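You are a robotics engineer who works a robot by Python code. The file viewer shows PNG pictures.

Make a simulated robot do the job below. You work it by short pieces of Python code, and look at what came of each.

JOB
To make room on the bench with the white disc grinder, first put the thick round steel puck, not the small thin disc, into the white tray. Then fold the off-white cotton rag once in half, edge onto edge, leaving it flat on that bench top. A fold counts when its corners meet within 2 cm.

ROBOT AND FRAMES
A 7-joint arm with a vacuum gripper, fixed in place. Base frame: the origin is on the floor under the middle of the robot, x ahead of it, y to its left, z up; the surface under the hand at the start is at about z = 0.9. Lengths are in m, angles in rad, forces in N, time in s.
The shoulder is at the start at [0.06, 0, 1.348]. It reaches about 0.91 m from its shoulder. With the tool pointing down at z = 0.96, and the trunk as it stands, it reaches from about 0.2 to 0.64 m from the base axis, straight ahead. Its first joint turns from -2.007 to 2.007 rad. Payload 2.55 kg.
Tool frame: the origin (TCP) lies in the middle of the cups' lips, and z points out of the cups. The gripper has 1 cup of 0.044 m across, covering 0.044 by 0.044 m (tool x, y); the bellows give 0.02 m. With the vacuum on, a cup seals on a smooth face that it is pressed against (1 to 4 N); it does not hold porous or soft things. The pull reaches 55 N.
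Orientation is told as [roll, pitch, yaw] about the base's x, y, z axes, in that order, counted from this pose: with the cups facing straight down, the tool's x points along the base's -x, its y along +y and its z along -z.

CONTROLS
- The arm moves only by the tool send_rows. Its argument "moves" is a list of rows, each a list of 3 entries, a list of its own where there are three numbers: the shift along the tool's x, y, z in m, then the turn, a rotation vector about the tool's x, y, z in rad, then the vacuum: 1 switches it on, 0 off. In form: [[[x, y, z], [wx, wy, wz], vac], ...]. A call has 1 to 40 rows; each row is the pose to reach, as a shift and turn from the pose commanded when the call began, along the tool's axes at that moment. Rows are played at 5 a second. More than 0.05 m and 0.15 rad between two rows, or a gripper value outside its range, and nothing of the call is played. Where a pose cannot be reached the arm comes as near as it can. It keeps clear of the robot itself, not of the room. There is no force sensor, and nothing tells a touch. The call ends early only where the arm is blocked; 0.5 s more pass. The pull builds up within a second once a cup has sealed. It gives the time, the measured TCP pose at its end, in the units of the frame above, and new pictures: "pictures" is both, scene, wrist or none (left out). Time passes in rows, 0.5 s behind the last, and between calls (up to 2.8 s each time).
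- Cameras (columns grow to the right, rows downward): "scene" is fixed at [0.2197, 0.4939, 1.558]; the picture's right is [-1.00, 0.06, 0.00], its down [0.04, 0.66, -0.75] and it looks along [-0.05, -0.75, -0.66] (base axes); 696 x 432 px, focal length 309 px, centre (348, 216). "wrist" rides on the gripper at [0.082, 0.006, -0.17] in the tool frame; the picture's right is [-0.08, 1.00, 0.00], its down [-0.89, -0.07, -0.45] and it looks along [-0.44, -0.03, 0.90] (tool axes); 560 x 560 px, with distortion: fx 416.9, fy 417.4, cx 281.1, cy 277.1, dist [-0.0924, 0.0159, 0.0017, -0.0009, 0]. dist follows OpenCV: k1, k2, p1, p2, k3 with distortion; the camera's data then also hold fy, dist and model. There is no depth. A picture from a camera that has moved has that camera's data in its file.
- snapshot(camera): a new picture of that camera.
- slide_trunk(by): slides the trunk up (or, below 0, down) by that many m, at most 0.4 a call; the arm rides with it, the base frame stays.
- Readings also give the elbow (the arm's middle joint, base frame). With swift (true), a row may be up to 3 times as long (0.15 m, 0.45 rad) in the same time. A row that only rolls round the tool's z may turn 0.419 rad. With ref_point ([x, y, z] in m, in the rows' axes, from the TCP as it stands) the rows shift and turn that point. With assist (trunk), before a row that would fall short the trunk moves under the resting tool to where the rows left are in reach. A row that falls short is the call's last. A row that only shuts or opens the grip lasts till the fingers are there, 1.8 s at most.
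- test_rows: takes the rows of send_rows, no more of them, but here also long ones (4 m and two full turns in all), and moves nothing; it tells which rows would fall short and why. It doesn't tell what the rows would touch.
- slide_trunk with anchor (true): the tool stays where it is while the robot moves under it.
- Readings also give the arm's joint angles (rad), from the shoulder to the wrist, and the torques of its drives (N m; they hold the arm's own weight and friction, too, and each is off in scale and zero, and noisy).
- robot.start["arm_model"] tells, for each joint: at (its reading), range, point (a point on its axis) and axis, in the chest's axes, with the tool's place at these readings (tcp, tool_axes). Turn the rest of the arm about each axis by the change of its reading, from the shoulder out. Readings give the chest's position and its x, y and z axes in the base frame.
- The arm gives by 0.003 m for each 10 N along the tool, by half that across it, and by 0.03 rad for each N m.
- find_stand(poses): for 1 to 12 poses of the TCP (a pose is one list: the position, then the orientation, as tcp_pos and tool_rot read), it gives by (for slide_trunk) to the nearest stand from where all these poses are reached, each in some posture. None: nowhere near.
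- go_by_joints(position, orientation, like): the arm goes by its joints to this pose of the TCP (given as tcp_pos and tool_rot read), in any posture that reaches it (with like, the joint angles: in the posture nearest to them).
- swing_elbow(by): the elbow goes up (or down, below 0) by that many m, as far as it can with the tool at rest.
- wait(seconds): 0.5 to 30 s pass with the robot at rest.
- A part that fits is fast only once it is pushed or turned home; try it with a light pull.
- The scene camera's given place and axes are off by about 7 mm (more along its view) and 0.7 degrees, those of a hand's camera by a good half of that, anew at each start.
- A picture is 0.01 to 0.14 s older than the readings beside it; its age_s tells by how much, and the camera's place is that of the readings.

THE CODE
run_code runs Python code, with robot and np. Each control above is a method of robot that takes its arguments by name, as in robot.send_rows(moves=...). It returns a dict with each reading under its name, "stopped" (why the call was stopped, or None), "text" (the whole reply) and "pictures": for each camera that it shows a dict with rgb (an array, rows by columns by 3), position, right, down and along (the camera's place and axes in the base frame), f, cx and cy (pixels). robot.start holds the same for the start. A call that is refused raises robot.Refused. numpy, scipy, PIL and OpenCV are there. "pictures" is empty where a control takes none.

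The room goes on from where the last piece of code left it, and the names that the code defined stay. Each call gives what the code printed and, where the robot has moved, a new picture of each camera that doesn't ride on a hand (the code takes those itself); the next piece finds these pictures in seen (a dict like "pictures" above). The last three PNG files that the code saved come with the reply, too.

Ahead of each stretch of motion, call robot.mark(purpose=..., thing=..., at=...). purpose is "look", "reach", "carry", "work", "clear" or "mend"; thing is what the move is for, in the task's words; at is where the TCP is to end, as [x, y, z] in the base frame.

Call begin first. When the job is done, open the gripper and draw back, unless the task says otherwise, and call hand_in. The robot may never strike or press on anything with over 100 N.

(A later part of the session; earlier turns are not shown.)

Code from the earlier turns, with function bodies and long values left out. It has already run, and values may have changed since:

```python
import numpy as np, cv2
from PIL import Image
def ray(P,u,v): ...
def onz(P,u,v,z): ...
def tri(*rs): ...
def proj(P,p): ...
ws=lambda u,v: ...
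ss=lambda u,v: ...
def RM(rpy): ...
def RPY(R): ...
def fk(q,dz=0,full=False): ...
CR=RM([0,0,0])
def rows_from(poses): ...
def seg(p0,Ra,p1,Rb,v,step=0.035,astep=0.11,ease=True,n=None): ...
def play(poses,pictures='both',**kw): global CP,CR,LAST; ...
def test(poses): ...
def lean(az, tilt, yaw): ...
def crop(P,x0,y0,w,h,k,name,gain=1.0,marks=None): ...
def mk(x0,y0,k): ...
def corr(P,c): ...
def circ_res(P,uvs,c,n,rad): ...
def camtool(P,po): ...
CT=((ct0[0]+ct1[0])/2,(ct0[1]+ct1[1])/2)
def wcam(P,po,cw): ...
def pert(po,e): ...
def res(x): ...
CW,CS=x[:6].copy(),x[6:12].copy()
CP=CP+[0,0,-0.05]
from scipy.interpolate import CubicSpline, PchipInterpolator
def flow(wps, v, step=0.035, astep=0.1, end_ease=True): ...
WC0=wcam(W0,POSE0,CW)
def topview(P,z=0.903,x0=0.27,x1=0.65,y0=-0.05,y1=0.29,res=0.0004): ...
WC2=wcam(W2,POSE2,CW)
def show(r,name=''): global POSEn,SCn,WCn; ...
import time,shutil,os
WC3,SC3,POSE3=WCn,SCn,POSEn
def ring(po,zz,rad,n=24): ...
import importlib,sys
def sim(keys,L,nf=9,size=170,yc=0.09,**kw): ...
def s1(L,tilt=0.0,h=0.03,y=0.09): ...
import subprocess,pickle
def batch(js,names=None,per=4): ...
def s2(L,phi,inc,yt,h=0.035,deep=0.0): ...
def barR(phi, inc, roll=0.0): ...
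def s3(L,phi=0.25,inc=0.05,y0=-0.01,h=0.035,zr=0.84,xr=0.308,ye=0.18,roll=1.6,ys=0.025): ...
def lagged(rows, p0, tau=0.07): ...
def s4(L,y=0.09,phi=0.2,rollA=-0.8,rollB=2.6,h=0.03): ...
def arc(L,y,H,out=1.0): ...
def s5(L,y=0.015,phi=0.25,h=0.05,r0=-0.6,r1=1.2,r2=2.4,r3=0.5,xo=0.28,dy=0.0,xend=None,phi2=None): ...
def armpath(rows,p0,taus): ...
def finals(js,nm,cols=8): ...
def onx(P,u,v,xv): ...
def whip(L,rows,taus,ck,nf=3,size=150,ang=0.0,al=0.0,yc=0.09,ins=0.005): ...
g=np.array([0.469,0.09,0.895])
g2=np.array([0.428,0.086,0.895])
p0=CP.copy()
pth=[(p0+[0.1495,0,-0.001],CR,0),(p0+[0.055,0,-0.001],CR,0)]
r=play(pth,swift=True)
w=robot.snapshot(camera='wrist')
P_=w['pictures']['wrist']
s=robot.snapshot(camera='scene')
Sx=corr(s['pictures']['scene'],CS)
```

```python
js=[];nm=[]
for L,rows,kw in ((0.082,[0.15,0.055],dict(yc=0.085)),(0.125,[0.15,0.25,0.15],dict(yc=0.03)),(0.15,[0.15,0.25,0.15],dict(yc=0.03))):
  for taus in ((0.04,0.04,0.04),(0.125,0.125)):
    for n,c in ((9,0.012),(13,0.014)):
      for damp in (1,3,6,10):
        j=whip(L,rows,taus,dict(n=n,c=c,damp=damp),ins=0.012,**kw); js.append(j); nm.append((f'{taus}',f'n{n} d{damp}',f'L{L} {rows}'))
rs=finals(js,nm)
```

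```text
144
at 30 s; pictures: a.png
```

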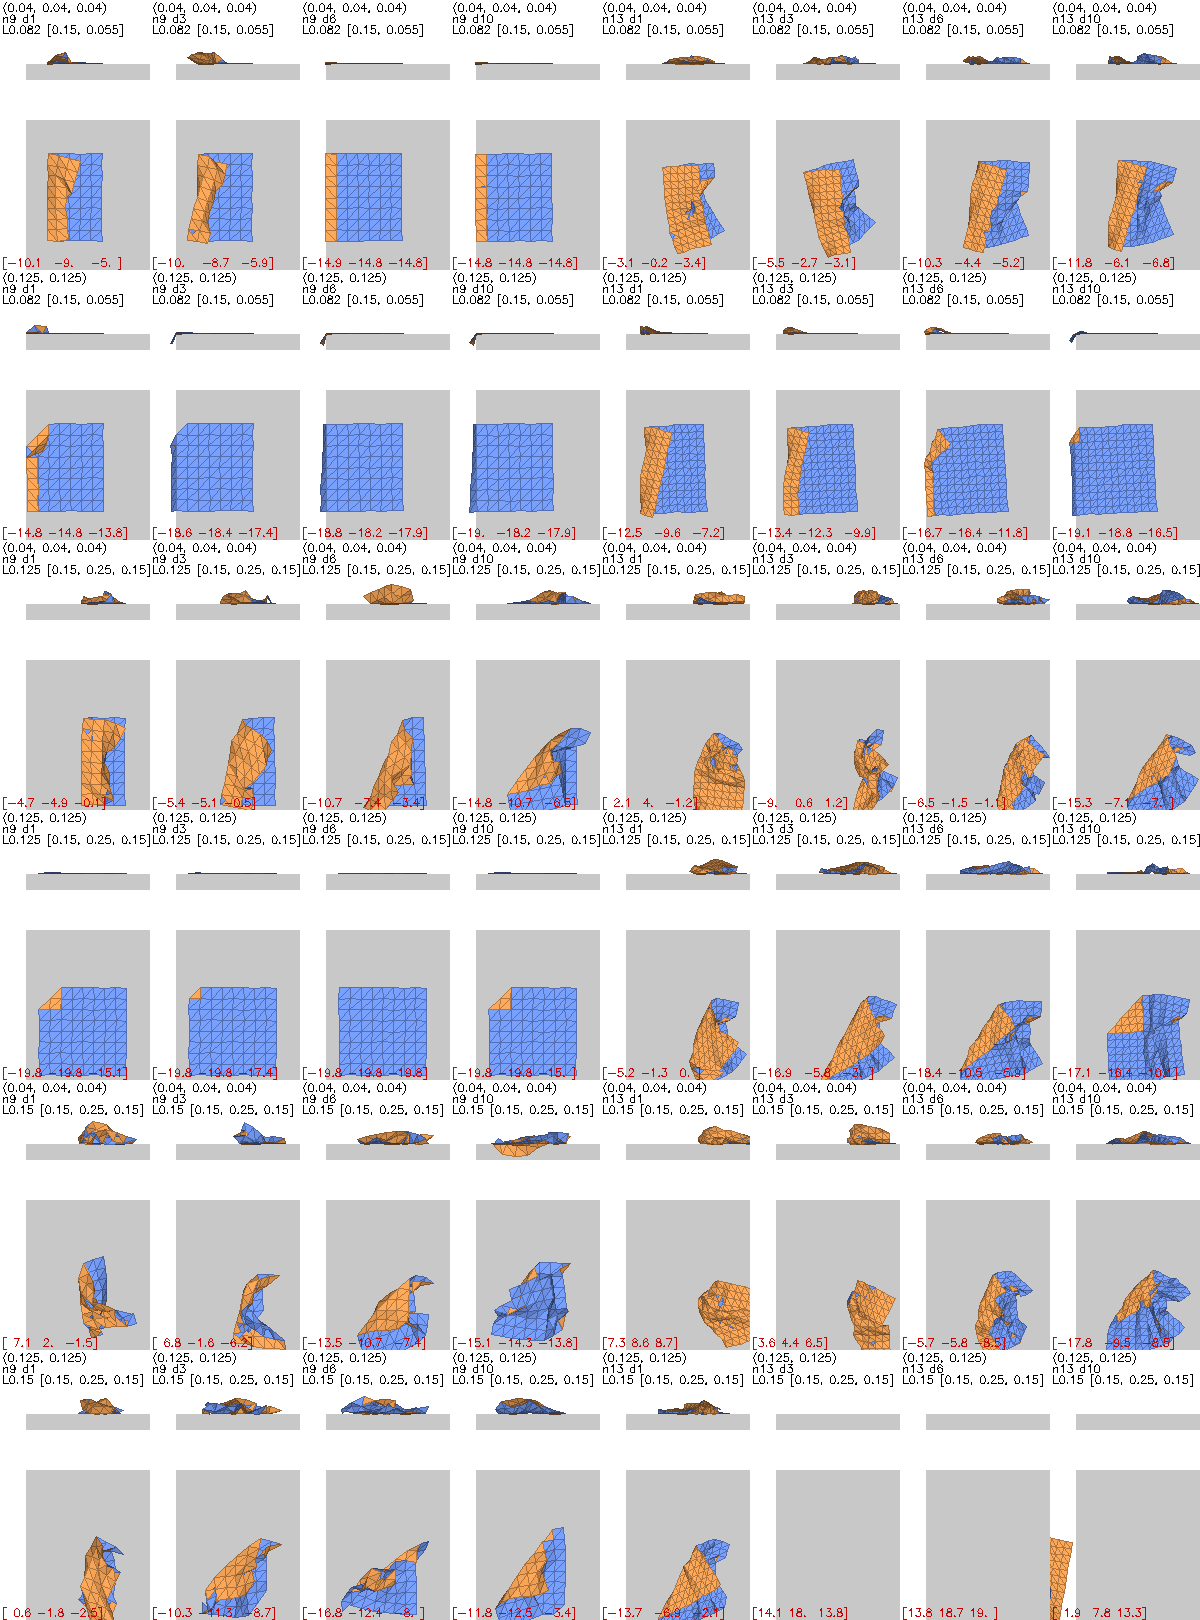

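```python
open('bsim.py','w').write(r'''
import numpy as np, scipy.sparse as sp
XE=0.319; ZB=0.9; F=np.float64
# convex tool parts: radius, z0, z1, rounding, friction class
PARTS=np.array([[0.022,-0.008,0,0.0035,0],[0.018,-0.016,-0.004,0.005,0],[0.0085,-0.145,-0.008,0.008,1],[0.026,-0.185,-0.14,0.008,1],[0.038,-0.31,-0.18,0.008,1]])
def dot(a,b): return np.einsum('ij,ij->i',a,b)
def cross(a,b): return np.stack([a[:,1]*b[:,2]-a[:,2]*b[:,1],a[:,2]*b[:,0]-a[:,0]*b[:,2],a[:,0]*b[:,1]-a[:,1]*b[:,0]],1)
def ptri(p,A,e1,e2,a,b,c):
    w=p-A; d=dot(e1,w); e=dot(e2,w); det=a*c-b*b
    u=(c*d-b*e)/det; v=(a*e-b*d)/det; ins=(u>=0)&(v>=0)&(u+v<=1)
    u1=np.clip(d/a,0,1); v2=np.clip(e/c,0,1); t=np.clip((a-b-d+e)/(a-2*b+c),0,1)
    f1=a*u1*u1-2*d*u1; f2=c*v2*v2-2*e*v2; s=1-t; f3=a*s*s+2*b*s*t+c*t*t-2*d*s-2*e*t
    m1=(f1<=f2)&(f1<=f3); m2=~m1&(f2<=f3)
    return np.where(ins,u,np.where(m1,u1,np.where(m2,0,s))),np.where(ins,v,np.where(m1,0,np.where(m2,v2,t)))
_M={}
def mesh(n,flip):
    if (n,flip) in _M: return _M[n,flip]
    l=0.198/(n-1); I,J=np.meshgrid(range(n),range(n),indexing='ij'); N=n*n
    X=np.stack([I.ravel()*l,J.ravel()*l,np.zeros(N)],1); T=[]
    for i in range(n-1):
        for j in range(n-1):
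            a,b,c,d=i*n+j,(i+1)*n+j,(i+1)*n+j+1,i*n+j+1
            T+=[(a,b,d),(b,c,d)] if flip else [(a,b,c),(a,c,d)]
    T=np.array(T); E={}
    for t in T:
        for k in range(3): E.setdefault(tuple(sorted((t[k],t[(k+1)%3]))),[]).append(t[(k+2)%3])
    Ed=np.array(list(E)); Q=np.zeros((N,N)); cot=lambda u,v:u@v/np.linalg.norm(np.cross(u,v))
    for (a,b),o in E.items():
        if len(o)<2: continue
        c,d=o; e0=X[b]-X[a];e1=X[c]-X[a];e2=X[d]-X[a];e3=X[c]-X[b];e4=X[d]-X[b]
        c1,c2,c3,c4=cot(e0,e1),cot(e0,e2),cot(-e0,e3),cot(-e0,e4)
        K=np.array([c3+c4,c1+c2,-c1-c3,-c2-c4]); Q[np.ix_([a,b,c,d],[a,b,c,d])]+=np.outer(K,K)/(l*l)
    Q[np.abs(Q)<1e-6]=0
    _M[n,flip]=(l,X,T,Ed,sp.csr_matrix(Q*9.81/l**2)); return _M[n,flip]
DEF=dict(n=9,flip=False,c=0.012,mub=0.7,mut=1.5,mus=0.9,muc=0.6,damp=3.0,shear=1.0,rad=0.0012,seed=0)
class Sim:
    def __init__(s,cfgs):
        s.cf=cf=[{**DEF,**c} for c in cfgs]; s.B=len(cf); s.dt=1e-3; ms=[mesh(c['n'],c['flip']) for c in cf]
        s.off=np.r_[0,np.cumsum([len(m[1]) for m in ms])]; s.N=s.off[-1]
        s.X=np.concatenate([m[1] for m in ms]); s.T=np.concatenate([m[2]+o for m,o in zip(ms,s.off)]); s.E=np.concatenate([m[3]+o for m,o in zip(ms,s.off)])
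        s.ve=np.repeat(np.arange(s.B),np.diff(s.off)); s.te=s.ve[s.T[:,0]]; s.ee=s.ve[s.E[:,0]]
        g=lambda k:np.array([c[k] for c in cf],float); s.mub,s.mut,s.mus,s.muc,s.rad=map(g,('mub','mut','mus','muc','rad')); s.damp=g('damp')[s.ve][:,None]
        s.l=np.array([m[0] for m in ms]); s.Q=sp.block_diag([m[4]*c['c']**3 for m,c in zip(ms,cf)],'csr'); ne=len(s.E)
        s.D=sp.csr_matrix((np.tile([-1.,1],ne),s.E.ravel(),np.arange(ne+1)*2),shape=(ne,s.N)); s.DT=s.D.T.tocsr()
        s.l0=np.linalg.norm(s.D@s.X,axis=1); s.k=np.where(s.l0>1.2*s.l[s.ee],g('shear')[s.ee],1)*1.2e5
        s.x=s.X.copy(); s.v=np.zeros_like(s.x); nt=len(s.T); s.parts=np.array([c.get('parts',PARTS) for c in cf]); s.P=P=s.parts.shape[1]
        s.o1=s.N; s.o2=s.o1+2*ne; s.o3=s.o2+nt*P; s.A=np.zeros((s.o3+s.N,3)); s.uv=np.full((nt*P,2),1/3); s.pin=None; s.sk=np.zeros(0,int); s.ss=np.zeros(0); s.cand=None; s.Xc=s.X[s.T].mean(1); s.selfc=True; s.it=0
    def place(s,Ls,ycs,als,hold=None):
        L,yc,al=[np.asarray(a,float)[s.ve] for a in (Ls,ycs,als)]; a_,b_=s.X[:,0]-L,s.X[:,1]-0.099; u=a_*np.cos(al)-b_*np.sin(al); x=s.x; r=0.008
        x[:,1]=yc+a_*np.sin(al)+b_*np.cos(al); a=np.clip(-u/r,0,np.pi/2); rest=np.maximum(-u-r*np.pi/2,0); rad=s.rad[s.ve]
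        x[:,0]=np.where(u>=0,XE+u,XE-r*np.sin(a)-0.003); x[:,2]=np.where(u>=0,ZB+rad,ZB+rad-r*(1-np.cos(a))-rest)+0.007*np.exp(-(u/0.035)**2)
        for b,c in enumerate(s.cf): x[s.off[b]:s.off[b+1]]+=np.random.default_rng(c['seed']).normal(0,2e-4,(s.off[b+1]-s.off[b],3))
        far=np.nonzero(s.X[:,0]>0.19)[0]; x[far,2]=ZB+rad[far]; s.pin=(far,x[far].copy(),None)
        d=s.damp; s.damp=30; s.run(None,70); s.damp=d; s.pin=None
    def contacts(s,tool):
        x=s.x; out=[]; rad=s.rad; rr=0.003
        i=np.nonzero((x[:,0]>XE+rr)&(x[:,2]<ZB+0.006)&(x[:,2]>ZB-0.012))[0]; m=len(i); e=s.ve[i]
        out.append((i,np.stack([i]*4,1),np.tile([1.,0,0,0],(m,1)),np.tile([0,0,1.],(m,1)),ZB+rad[e],np.zeros((m,3)),s.mub[e],np.full(m,1.2e5)))
        a=x[s.E[:,0]][:,::2]; d=x[s.E[:,1]][:,::2]-a; dd=dot(d,d)+1e-9
        for q,zc in enumerate((ZB-rr,ZB-0.035+rr)):
            cpt=np.array([XE+rr,zc]); t=np.clip(dot(cpt-a,d)/dd,0,1); w=a+t[:,None]*d-cpt; dist=np.sqrt(dot(w,w))+1e-9
            i=np.nonzero((dist<rr+0.005)&(w[:,0]<0.0005))[0]; m=len(i); n=np.zeros((m,3)); n[:,::2]=w[i]/dist[i,None]; e=s.ee[i]
            W=np.zeros((m,4)); W[:,0]=1-t[i]; W[:,1]=t[i]
            out.append((s.o1+q*len(s.E)+i,s.E[i][:,[0,1,1,1]],W,n,n[:,::2]@cpt+rr+rad[e],np.zeros((m,3)),s.mub[e],np.full(m,3e4)))
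        A=x[s.T[:,0]]; e1=x[s.T[:,1]]-A; e2=x[s.T[:,2]]-A; cen=A+(e1+e2)/3
        if tool is not None:
            p,R,vt,om=tool; ax=R[:,:,2]; w=cen-p[s.te]; z=dot(w,ax[s.te]); r=np.sqrt(np.maximum(dot(w,w)-z*z,0)); pa=s.parts[s.te]
            dist=np.hypot(np.maximum(r[:,None]-pa[:,:,0],0),np.maximum(np.maximum(pa[:,:,1]-z[:,None],z[:,None]-pa[:,:,2]),0))
            ti,pi=np.nonzero(dist<(0.76*s.l[s.te]+0.004)[:,None])
            if len(ti):
                e=s.te[ti]; pp=s.parts[e,pi]; Rr,z0,z1,ro=pp[:,0]-pp[:,3],pp[:,1]+pp[:,3],pp[:,2]-pp[:,3],pp[:,3]; key=ti*s.P+pi
                A_,f1,f2,ax_=A[ti]-p[e],e1[ti],e2[ti],ax[e]; a,b,c=dot(f1,f1),dot(f1,f2),dot(f2,f2); u,v=s.uv[key].T
                for k in range(5):
                    q=A_+u[:,None]*f1+v[:,None]*f2; z=dot(q,ax_); rv=q-z[:,None]*ax_; r=np.sqrt(dot(rv,rv))+1e-9
                    cp=rv*np.minimum(1,Rr/r)[:,None]+np.clip(z,z0,z1)[:,None]*ax_
                    if k<4: u,v=ptri(cp+(cp-q)*(0.7 if k<3 else 0),A_,f1,f2,a,b,c)
                s.uv[key]=np.stack([u,v],1); w=q-cp; dist=np.sqrt(dot(w,w))+1e-9; i=np.nonzero((dist<ro+0.005)&(dist>1e-5))[0]
                n=w[i]/dist[i,None]; e=e[i]; u,v=u[i],v[i]; m=len(i)
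                out.append((s.o2+key[i],s.T[ti[i]][:,[0,1,2,2]],np.stack([1-u-v,u,v,0*u],1),n,dot(n,cp[i]+p[e])+ro[i]+rad[e],vt[e]+cross(om[e],q[i]),np.where(pp[i,4]==0,s.mut[e],s.mus[e]),np.full(m,2e4)))
        if s.selfc:
            if s.it%6==0 or s.cand is None:
                from scipy.spatial import cKDTree
                xs=x/s.l[s.ve][:,None]; cs=cen/s.l[s.te][:,None]; xs[:,1]+=200*s.ve; cs[:,1]+=200*s.te
                pr=cKDTree(xs).sparse_distance_matrix(cKDTree(cs),1.0,output_type='ndarray'); vi,ti=pr['i'],pr['j']; w=s.X[vi]-s.Xc[ti]
                ok=dot(w,w)>(1.25*s.l[s.ve[vi]])**2; s.cand=(vi[ok],ti[ok])
            vi,ti=s.cand
            if len(vi):
                f1,f2=e1[ti],e2[ti]; n=cross(f1,f2); ar=np.sqrt(dot(n,n)); n/=ar[:,None]; w=x[vi]-A[ti]; h=dot(w,n); u=dot(cross(w,f2),n)/ar; v=dot(cross(f1,w),n)/ar
                mg=np.minimum(np.minimum(u,v),1-u-v); key=vi*len(s.T)+ti; sd=np.sign(h)
                if len(s.sk):
                    j=np.minimum(np.searchsorted(s.sk,key),len(s.sk)-1); old=(s.sk[j]==key)&(np.abs(h)<0.004); sd=np.where(old,s.ss[j],sd)
                near=np.nonzero(mg>-0.3)[0]; o=near[np.argsort(key[near])]; s.sk,s.ss=key[o],sd[o]
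                i=np.nonzero((mg>-0.05)&(np.abs(h)<0.007))[0]; i=i[np.argsort(-mg[i])]; i=i[np.unique(vi[i],return_index=True)[1]]; m=len(i); e=s.ve[vi[i]]; u,v=u[i],v[i]
                out.append((s.o3+vi[i],np.column_stack([vi[i],s.T[ti[i]]]),np.stack([1+0*u,u+v-1,-u,-v],1),n[i]*sd[i,None],2*rad[e],np.zeros((m,3)),s.muc[e],np.full(m,3e4)))
        return [np.concatenate(a) for a in zip(*out)]
    def run(s,traj,steps,snaps=None,at=()):
        # traj: (P[t,B,3],R[t,B,3,3]) at 5 ms
        dt=s.dt
        for it in range(steps):
            tool=None; s.it+=1
            if traj is not None:
                a=min(it,len(traj[0])-1); b=min(it+1,len(traj[0])-1); p,R=traj[0][a],traj[1][a]; W=(traj[1][b]@R.transpose(0,2,1))/0.005
                tool=(p,R,(traj[0][b]-p)/0.005,np.stack([W[:,2,1]-W[:,1,2],W[:,0,2]-W[:,2,0],W[:,1,0]-W[:,0,1]],1)/2)
            if snaps is not None and it in at: snaps.append((s.x.copy(),None if tool is None else tool[:2]))
            key,idx,Wt,n,d0,vo,mu,k=s.contacts(tool); C=len(key)
            G=sp.csr_matrix((Wt.ravel(),idx.ravel(),np.arange(C+1)*4),shape=(C,s.N)); GT=G.T; A=s.A[key]; A-=dot(A,n)[:,None]*n
            pen=d0-dot(G@s.x,n); x,v=s.x,s.v
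            if s.pin is not None:
                pi,po,follow=s.pin; pv=0
                if follow: e=s.ve[pi]; po=tool[0][e]+np.einsum('ijk,ik->ij',tool[1][e],po); pv=tool[2][e]
            fb=-(s.Q@x); fb[:,2]-=9.81
            for j in range(5):
                e=s.D@x; L=np.sqrt(dot(e,e)); e/=L[:,None]
                f=-(s.Q@(x+0.003*v))-s.DT@(e*(s.k*(L-s.l0+0.0006*dot(s.D@v,e)))[:,None])-s.damp*v; f[:,2]-=9.81
                vr=G@v-vo; vn=dot(vr,n); vt=vr-vn[:,None]*n
                if j: pen-=vn*dt
                fn=np.maximum(k*(pen-0.002*vn),0)*(pen>0); A+=vt*dt; ft=(A+0.0012*vt)*(0.6*k)[:,None]; sc=np.minimum(1,mu*fn/(np.sqrt(dot(ft,ft))+1e-9))[:,None]
                A*=sc; f+=GT@(fn[:,None]*n-ft*sc)
                if s.pin is not None: f[pi]+=-1e5*(x[pi]-po-pv*j*dt)-150*(v[pi]-pv)
                v=np.clip(v+f*dt,-4,4); x=x+v*dt
            s.x,s.v=x,v; s.A[:]=0; s.A[key]=A
    def get(s,b,x=None):
        n=s.cf[b]['n']; return (s.x if x is None else x)[s.off[b]:s.off[b+1]].reshape(n,n,3)
def resample(keys,T,sig=8):
    from scipy.spatial.transform import Rotation as Rot, Slerp
    from scipy.ndimage import gaussian_filter1d
    ts=np.array([k[0] for k in keys]); ps=np.array([k[1] for k in keys],float); tt=np.minimum(np.arange(int(T/0.005)+2)*0.005,ts[-1])
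    P=np.stack([np.interp(tt,ts,ps[:,i]) for i in range(3)],1)
    return gaussian_filter1d(P,sig,axis=0,mode='nearest'),Slerp(ts,Rot.from_matrix(np.array([k[2] for k in keys])))(tt).as_matrix()
def runjobs(js):
    s=Sim([j.get('kw',{}) for j in js])
    if 'x' in js[0]:
        s.x=np.concatenate([j['x'].reshape(-1,3) for j in js])
    else: s.place([j['L'] for j in js],[j.get('yc',0.09) for j in js],[j.get('al',0) for j in js])
    T=max(j['keys'][-1][0] for j in js)+0.1; trs=[resample(j['keys'],T,j.get('sig',8)) for j in js]
    traj=(np.stack([t[0] for t in trs],1),np.stack([t[1] for t in trs],1)); steps=len(traj[0])-1; nf=js[0].get('nf',2); sn=[]
    if 'pin' in js[0]:
        pi=np.concatenate([np.array(j['pin'])+o for j,o in zip(js,s.off)]); e=s.ve[pi]
        s.pin=(pi,np.einsum('ikj,ik->ij',traj[1][0][e],s.x[pi]-traj[0][0][e])*(0 if js[0].get('snap') else 1),True)
    s.run(traj,steps,sn,set(np.linspace(0,steps-1,nf-1).astype(int))); s.pin=None; s.run(None,90); sn.append((s.x.copy(),None))
    return [dict(x=s.get(b).copy(),sn=[(s.get(b,x).copy(),None if t is None else (t[0][b],t[1][b])) for x,t in sn]) for b in range(s.B)]
def gaps(x):
    n=len(x); return np.round(np.array([x[0,0]-x[-1,0],x[0,n//2]-x[-1,n//2],x[0,-1]-x[-1,-1]])*100,1)
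def draw(kw,x,tool,size=125,o=(0.39,0.09,0.91),span=0.3):
    import cv2
    kw={**DEF,**kw}; T=mesh(kw['n'],kw['flip'])[2]; x=np.nan_to_num(np.clip(x.reshape(-1,3),-1,2)); ims=[]; o=np.array(o)
    for (a,b,dp) in (((1,0,0),(0,0,-1),(0,1,0)),((1,0,0),(0,-1,0),(0,0,-1))):
        a,b,dp=map(np.array,(a,b,dp)); sc=size/span; H=size if b[1] else int(size*0.7)
        pr=lambda p:np.stack([(p-o)@a*sc+size/2,(p-o)@b*sc+H/2],-1).astype(np.int32); im=np.full((H,size,3),255,np.uint8)
        cv2.rectangle(im,tuple(map(int,pr(np.array([XE,1,ZB])))),tuple(map(int,pr(np.array([1,-1,ZB-0.035])))),(200,200,200),-1)
        nn=np.cross(x[T[:,1]]-x[T[:,0]],x[T[:,2]]-x[T[:,0]]); kk=nn@-dp/(np.linalg.norm(nn,axis=1)+1e-12)
        for i in np.argsort(-x[T].mean(1)@dp):
            col=np.array((120,160,255) if kk[i]>0 else (255,170,90))*(0.5+0.5*abs(kk[i])); cv2.fillConvexPoly(im,pr(x[T[i]]),col.tolist()); cv2.polylines(im,[pr(x[T[i]])],True,(col*0.8).tolist(),1)
        if tool is not None:
            p,R=tool; an=np.linspace(0,2*np.pi,16)
            for rr,z0,z1,_,_ in kw.get('parts',PARTS)[:4]:
                pts=np.concatenate([p+np.stack([rr*np.cos(an),rr*np.sin(an),np.full(16,z)],1)@R.T for z in (z0,z1)]); cv2.polylines(im,[cv2.convexHull(pr(pts))],True,(0,130,0),1)
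        ims.append(im)
    return np.vstack(ims)
''')
open('work2.py','w').write(r'''
import os
os.environ['OMP_NUM_THREADS']='1';os.environ['OPENBLAS_NUM_THREADS']='1'
import sys,pickle,numpy as np,bsim,multiprocessing as mp
def job(js):
    rs=bsim.runjobs(js)
    for j,r in zip(js,rs):
        r['gaps']=bsim.gaps(r['x']); r['im']=np.hstack([bsim.draw(j.get('kw',{}),a,b,j.get('size',125),j.get('o',(0.39,0.09,0.91)),j.get('span',0.3)) for a,b in r['sn']])
    return rs
if __name__=='__main__':
    js=pickle.load(open(sys.argv[1],'rb')); h=min(16,(len(js)+1)//2)
    with mp.Pool(2) as p: r=p.map(job,[js[i:i+h] for i in range(0,len(js),h)],1)
    pickle.dump(sum(r,[]),open(sys.argv[2],'wb'))
''')
def go(js,nm=None,mode='strip',cols=8,per=7):
    pickle.dump(js,open('jobs.pkl','wb')); t0=time.time()
    o=subprocess.run([sys.executable,'work2.py','jobs.pkl','res.pkl'],capture_output=True,text=True)
    if o.returncode: print(o.stderr[-1500:]); return
    rs=pickle.load(open('res.pkl','rb')); ims=[]
    for k,(j,r_) in enumerate(zip(js,rs)):
        im=(r_['im'] if mode=='strip' else r_['im'][:,-j.get('size',125):]).copy()
        for i,tx in enumerate(nm[k] if nm else []): cv2.putText(im,str(tx),(2,10+11*i),0,0.36,(0,0,0),1)
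        cv2.putText(im,str(r_['gaps'][:,0]),(im.shape[1]-j.get('size',125),im.shape[0]-4),0,0.36,(200,0,0),1); ims.append(im)
    if mode=='strip':
        for k in range(0,min(len(ims),3*per),per): Image.fromarray(np.vstack(ims[k:k+per])).save('abc'[k//per]+'.png')
    else:
        while len(ims)%cols: ims.append(ims[0]*0)
        Image.fromarray(np.vstack([np.hstack(ims[i:i+cols]) for i in range(0,len(ims),cols)])).save('a.png')
    print('s',round(time.time()-t0)); return rs
js=[];nm=[]
for L,rows,kw in ((0.082,[0.15,0.055],dict(yc=0.085)),(0.125,[0.15,0.25,0.15],dict(yc=0.085)),(0.15,[0.15,0.25,0.15],dict(yc=0.085))):
  for taus in ((0.04,0.04,0.04),(0.125,0.125)):
    for n,c in ((9,0.012),(13,0.012)):
      for damp in (1,3,6,10):
        j=whip(L,rows,taus,dict(n=n,c=c,damp=damp),ins=0.012,size=125,**kw); j['o']=(0.44,0.09,0.91); j['span']=0.34; js.append(j); nm.append((f'{taus}',f'n{n} d{damp} L{L}'))
rs=go(js,nm,mode='final')
```

```text
s 13
at 30 s; pictures: a.png
```

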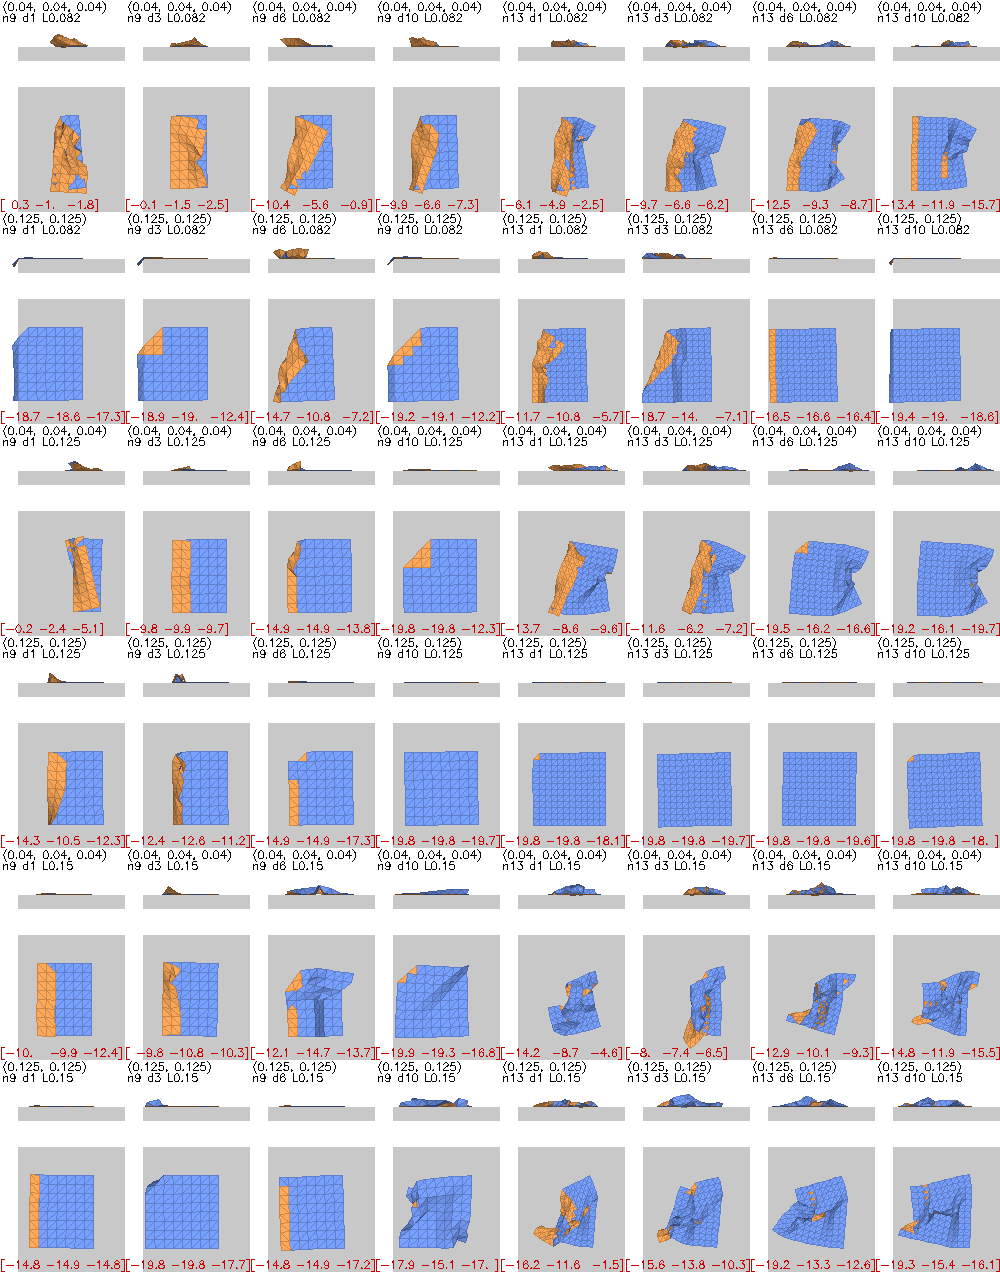

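```python
open('plan.py','w').write(r'''
import numpy as np, bsim
from scipy.spatial.transform import Rotation as Rot
XE=0.319
def toolR(phi,inc,roll):
    # tool z along -y, turned toward the bench by phi, dipped by inc; roll>0 moves the top (camera at 0) toward the robot
    z=np.array([np.sin(phi)*np.cos(inc),-np.cos(phi)*np.cos(inc),-np.sin(inc)])
    xx=np.array([np.sin(phi)*np.sin(inc),-np.cos(phi)*np.sin(inc),np.cos(inc)])
    return np.array([xx,np.cross(z,xx),z]).T@Rot.from_rotvec([0,0,roll]).as_matrix()
an=np.linspace(0,2*np.pi,16,endpoint=False)
rg=lambda r,z,m:[(r*np.cos(a),r*np.sin(a),z,m) for a in an]
PT=np.array(rg(0.022,0,0.002)+rg(0.022,-0.008,0.002)+[(0,0,z,0.011) for z in np.arange(-0.03,-0.14,-0.02)]+rg(0.027,-0.138,0.004)+rg(0.039,-0.18,0.005)+[(0,0,-0.23,0.046),(0,0,-0.273,0.068)]
   +[(-0.058,y,z,0.005) for y in(-0.016,0.016) for z in(-0.14,-0.19)]+[(0.088,0.006,-0.178,0.032),(0.055,0,-0.19,0.016),(0,-0.03,-0.13,0.008)])
def box(q,lo,hi):
    d=np.maximum(np.array(lo)-q,q-np.array(hi)); return np.linalg.norm(np.maximum(d,0),axis=-1)+np.minimum(d.max(-1),0)
def clear(P,R):
    q=P[:,None]+np.einsum('tij,kj->tki',R,PT[:,:3]); c,s=np.cos(-0.272),np.sin(-0.272); w=q-[0.484,-0.031,0]
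    qt=np.stack([c*w[...,0]+s*w[...,1],-s*w[...,0]+c*w[...,1],w[...,2]],-1)
    d=np.stack([box(q,[XE,-1,0.86],[2,1,0.9]),box(q,[0.335,-1,0],[2,1,0.88]),box(q,[0.298,0.137,0.814],[0.4,0.266,0.83]),box(q,[0.298,0.002,0.53],[0.4,0.016,0.68]),
        box(qt,[0,-0.23,0.8],[0.3,0,0.935]),box(q,[0.41,0.30,0.8],[0.9,0.8,1.12]),box(q,[-0.3,-0.2,0],[0.08,0.2,1.3])])
    return (d-PT[:,3]).min(axis=(0,2))
def rcloth(rng):
    P=bsim.PARTS.copy(); k=rng.integers(3)
    if k==1: P[0,1]=-0.014
    if k==2: P[1,0]=0.012; P[0,1]=-0.007
    return dict(n=int(rng.choice([8,9,9,10,11])),flip=bool(rng.integers(2)),c=rng.uniform(0.009,0.017),mub=rng.uniform(0.5,1.0),mut=rng.uniform(1.1,2.0),mus=rng.uniform(0.7,1.2),muc=rng.uniform(0.4,0.9),damp=rng.uniform(2,8),shear=float(rng.choice([1,1,0.1])),seed=int(rng.integers(1e6)),parts=P)
def score(x):
    n=len(x)
    if not np.isfinite(x).all() or x[...,2].mean()<0.82: return 0.25
    u=np.linspace(0,0.198,n); I=np.stack(np.meshgrid(np.abs(u-0.099),u,indexing='ij'),-1); far=u>0.099
    a=I[far].reshape(-1,2); b=x[far][...,:2].reshape(-1,2); am,bm=a.mean(0),b.mean(0); H=(a-am).T@(b-bm); th=np.arctan2(H[0,1]-H[1,0],H[0,0]+H[1,1])
    Rm=np.array([[np.cos(th),-np.sin(th)],[np.sin(th),np.cos(th)]]); tg=(I-am)@Rm.T+bm
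    e=np.sqrt(((x[...,:2]-tg)**2).sum(-1)+(x[...,2]-0.903)**2)
    cr=np.linalg.norm(x[0,[0,-1]]-x[-1,[0,-1]],axis=1)
    return e[~far].mean()+e[far].mean()+0.25*cr.max()
''')
exec(open('plan.py').read().replace('PT=','PT_=').replace('PT[','PT_['))
import bsim
print(toolR(0,0,0.5)[:,0])
def mkkeys(K,dt=0.6): return [(i*dt,k[:3],toolR(*k[3:])) for i,k in enumerate(np.array(K,float))]
def chk(keys):
    P,R=bsim.resample(keys,keys[-1][0]); return round(clear(P[::10],R[::10]).min()*1000)
def W1_(phi,inc,roll,y=-0.005,L=0.08,r0=0.0):
    zh=0.9-L+0.004; xr=0.306
    return [[xr,y,zh-0.028,phi,inc,r0],[xr-0.004,y,zh+0.0,phi,inc,r0+roll*0.35],[0.287,y,zh+0.035,phi,inc,r0+roll*0.6],[0.278,y,0.895,phi*0.8,inc,r0+roll*0.8],[0.295,y,0.945,phi*0.5,inc,r0+roll],[0.36,y,0.965,phi*0.3,max(inc,0.1),r0+roll],[0.45,y,0.94,0.2,max(inc,0.15),r0+roll*0.5],[0.49,y,0.96,0.3,max(inc,0.15),r0+roll*0.3]]
js=[];nm=[]
for phi,inc,roll in ((0.45,0,3),(0.45,0,1.5),(0.45,0,0),(0.8,0,3),(0.8,0.4,3),(0.8,0.4,0),(0.45,0.4,3)):
  for ck in (dict(n=9,c=0.012),dict(n=11,c=0.016,mut=1.8,flip=True)):
    keys=mkkeys(W1_(phi,inc,roll)); js.append(dict(L=0.08,yc=0.08,keys=keys,kw=ck,nf=13)); nm.append((f'{phi} {inc} {roll} cl{chk(keys)}',))
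rs=go(js,nm); print([round(score(r_['x']),3) for r_ in rs])
```

```text
[-0.4794  0.      0.8776]
s 10
[np.float64(0.092), np.float64(0.063), np.float64(0.115), np.float64(0.116), np.float64(0.117), np.float64(0.117), np.float64(0.116), np.float64(0.117), np.float64(0.111), np.float64(0.102), np.float64(0.116), np.float64(0.116), np.float64(0.115), np.float64(0.106)]
at 30 s; pictures: a.png, b.png
```

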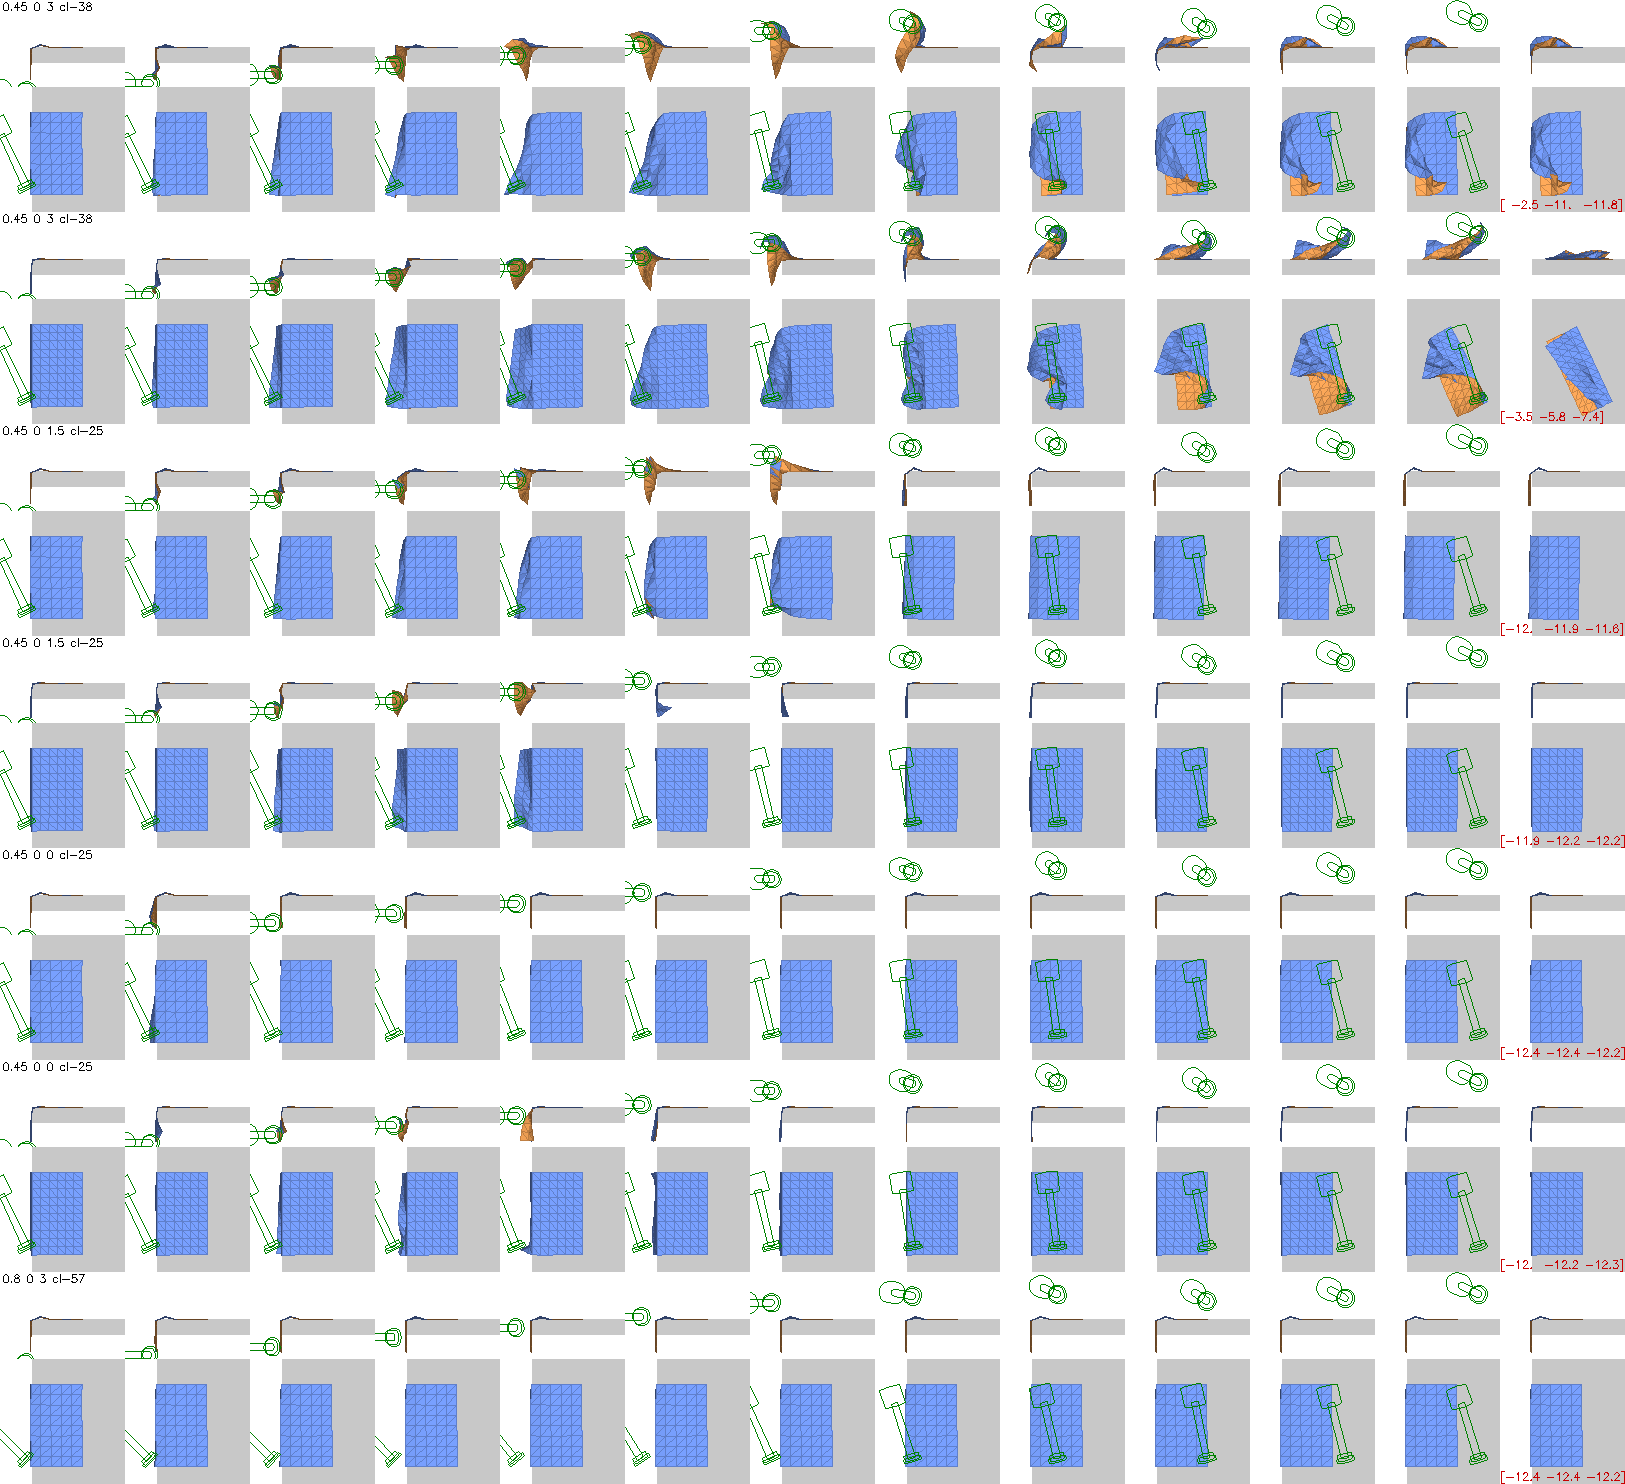

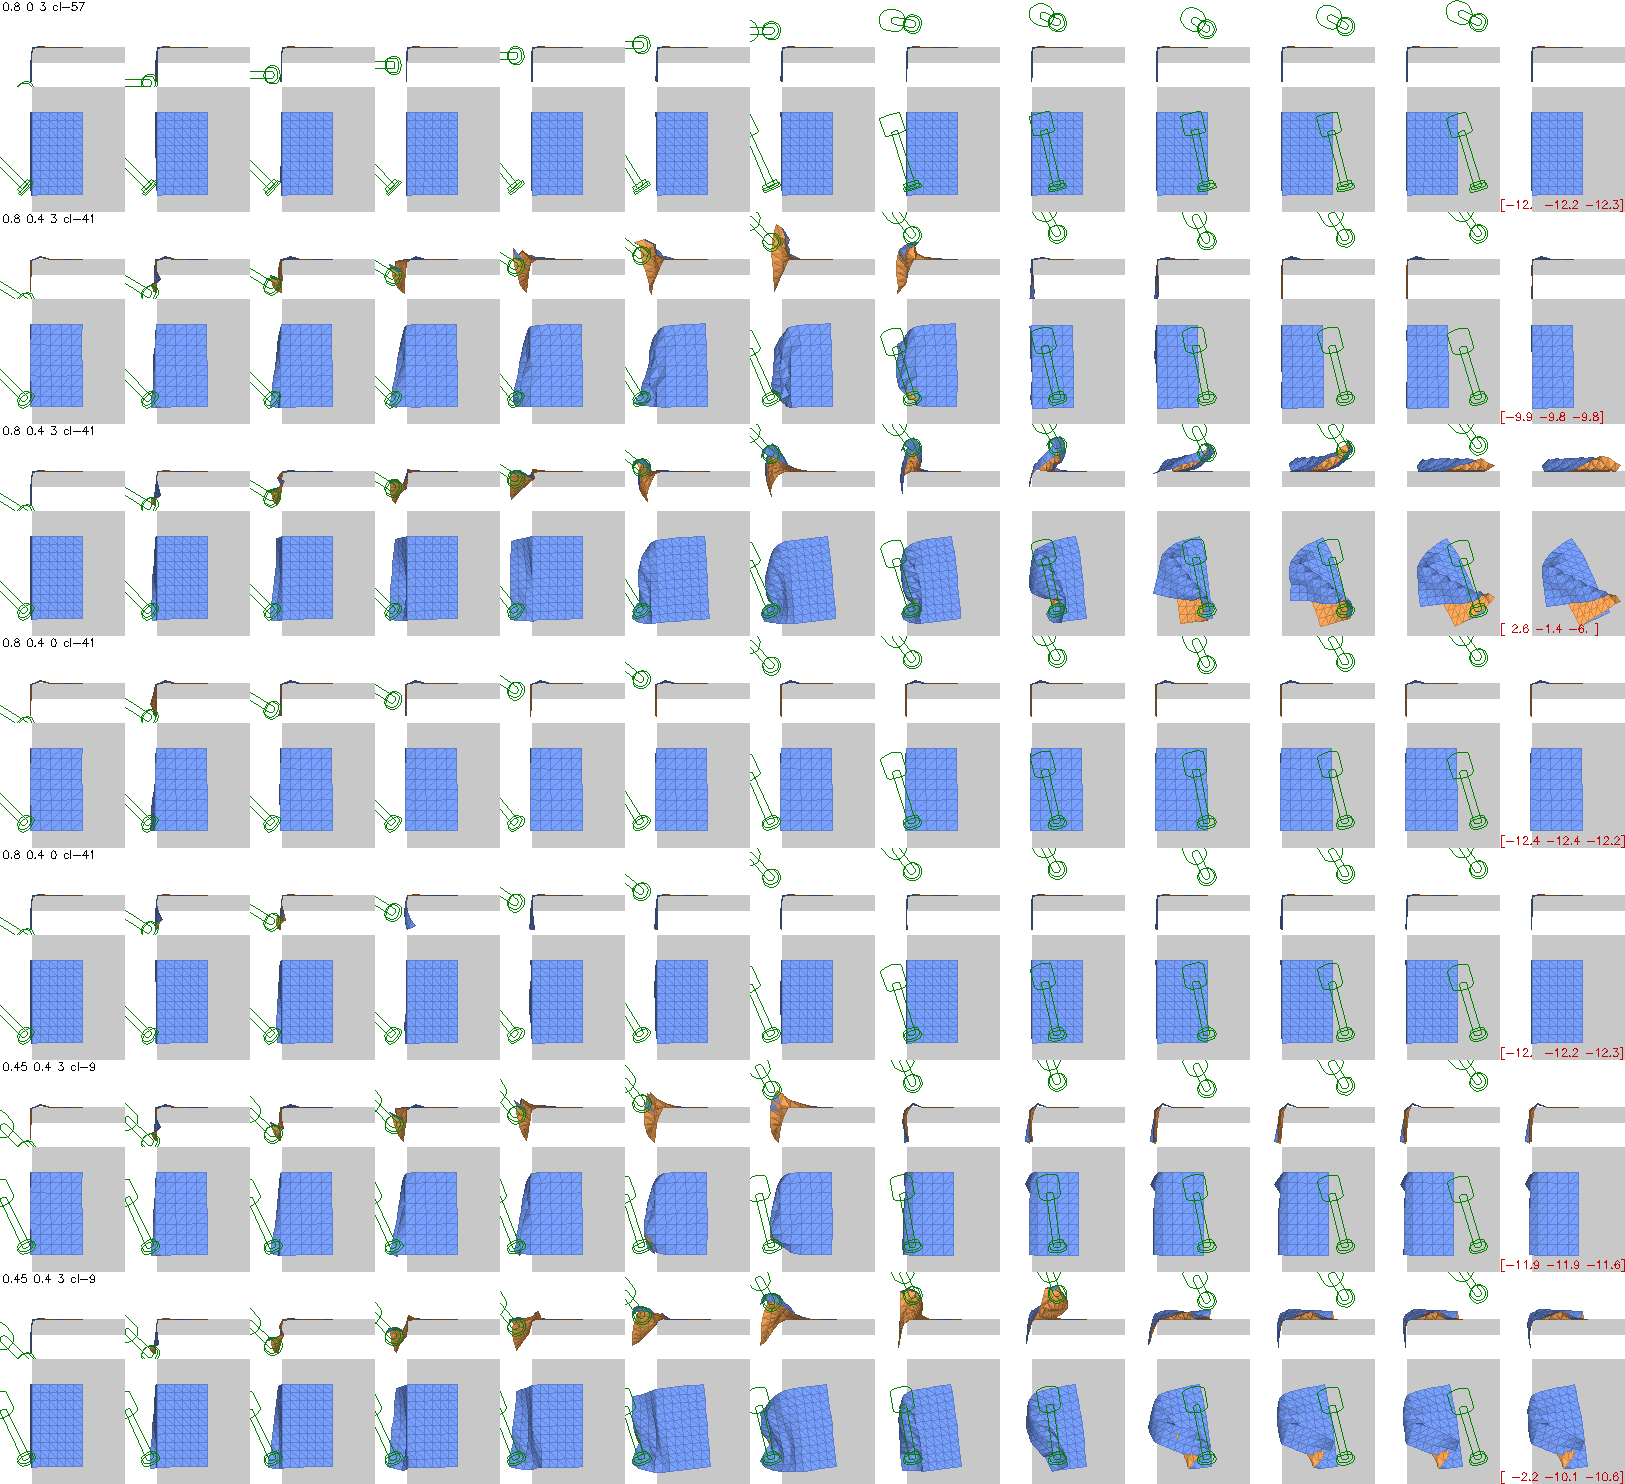

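```python
from scipy.ndimage import map_coordinates, gaussian_filter
def trace(P,pts,hw=4,n=60):
    # refine a polyline (pixel coordinates) to the strongest edge
    pts=np.array(pts,float); d=np.r_[0,np.cumsum(np.linalg.norm(np.diff(pts,axis=0),axis=1))]; f=PchipInterpolator(d,pts); s=np.linspace(0,d[-1],n)
    g=gaussian_filter(P['rgb'].astype(float).mean(2),0.6); out=[]
    for p,t in zip(f(s),f(s,1)):
        nn=np.array([-t[1],t[0]])/np.linalg.norm(t); o=np.linspace(-hw,hw,81); q=p+o[:,None]*nn
        v=map_coordinates(g,[q[:,1],q[:,0]],order=3,mode='nearest'); k=np.abs(np.gradient(v)).argmax(); out.append(q[k])
    return np.array(out)
eA=trace(WC3,[ws(*a) for a in [(283,884),(245,775),(215,700),(165,595),(110,470),(62,360),(44,312),(39,280),(44,252),(58,235),(78,226)]],3,140)
eB=trace(WC3,[ws(*a) for a in [(1029,793),(1050,690),(1085,585),(1102,500),(1114,350),(1110,220),(1108,130),(1098,93),(1075,68),(1040,55),(1000,53)]],3,140)
fA=trace(WC2,[ws(*a) for a in [(316,813),(285,705),(250,615),(200,500),(150,355),(105,230),(51,107)]],4,120)
fB=trace(WC0,[ws(*a) for a in [(854,679),(855,620),(859,540),(850,470),(832,400),(821,330)]],3,120)
def plotlines(ls,xr,yr,w=1400,h=300):
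    im=np.full((h,w,3),255,np.uint8)
    for t in np.arange(np.ceil(xr[0]*100),xr[1]*100): X_=int((t/100-xr[0])/(xr[1]-xr[0])*w); cv2.line(im,(X_,0),(X_,h),(225,225,225)); cv2.putText(im,f'{t:.0f}',(X_,10),0,0.35,(0,0,0))
    for t in np.arange(np.ceil(yr[0]*200),yr[1]*200): Y_=int(h-(t/200-yr[0])/(yr[1]-yr[0])*h); cv2.line(im,(0,Y_),(w,Y_),(225,225,225)); cv2.putText(im,f'{t*5:.0f}',(0,Y_),0,0.35,(0,0,0))
    for l,c in ls:
        for a,b_ in l: cv2.circle(im,(int((a-xr[0])/(xr[1]-xr[0])*w),int(h-(b_-yr[0])/(yr[1]-yr[0])*h)),2,c,-1)
    return im
Cn,Dn=onz(WC3,*ws(1029,795),0.902),onz(WC3,*ws(283,884),0.902); C0,D0=onz(WC0,*ws(854,681),0.902),onz(WC2,*ws(316,815),0.902); C2=onz(WC2,*ws(974,733),0.902); D00=onz(WC0,*ws(506,746),0.902)
def tonow(p,Ca,Da):
    a=np.arctan2(*(Cn-Dn)[1::-1])-np.arctan2(*(Ca-Da)[1::-1]); Rz=Rot.from_euler('z',a).as_matrix(); return (p-(Ca+Da)/2)@Rz.T+(Cn+Dn)/2
ims=[]
for e,f_,P_,Ca,Da in ((eA,fA,WC2,C2,D0),(eB,fB,WC0,C0,D00)):
    now=np.array([onz(WC3,*p,0.902) for p in e]); flat=tonow(np.array([onz(P_,*p,0.902) for p in f_]),Ca,Da); y0=np.median(flat[:,1])
    ims.append(plotlines([(now[:,:2],(255,0,0)),(flat[:,:2],(0,0,255))],(0.27,0.49),(y0-0.02,y0+0.02),h=260))
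    o=np.argsort(flat[:,0]); prof=[]; s_arc=None
    for p in e:
        o_,d=ray(WC3,*p); xx=onz(WC3,*p,0.902)[0]
        if not prof or xx>0.335: s_arc=xx
        for k in range(3):
            yv=np.interp(s_arc if not prof or xx>0.335 else s_arc-(np.linalg.norm(q[[0,2]]-prof[-1]) if k else 0),flat[o,0],flat[o,1]); q=o_+d*(yv-o_[1])/d[1]
        if prof and xx<=0.335: s_arc-=np.linalg.norm(q[[0,2]]-prof[-1])
        prof.append(q[[0,2]])
    ims.append(plotlines([(prof,(0,140,0))],(0.27,0.49),(0.865,0.915),h=318))
Image.fromarray(np.vstack(ims)).save('a.png'); print(WC3['position'])
```

```text
[0.3117 0.0916 1.0599]
at 30 s; pictures: a.png
```

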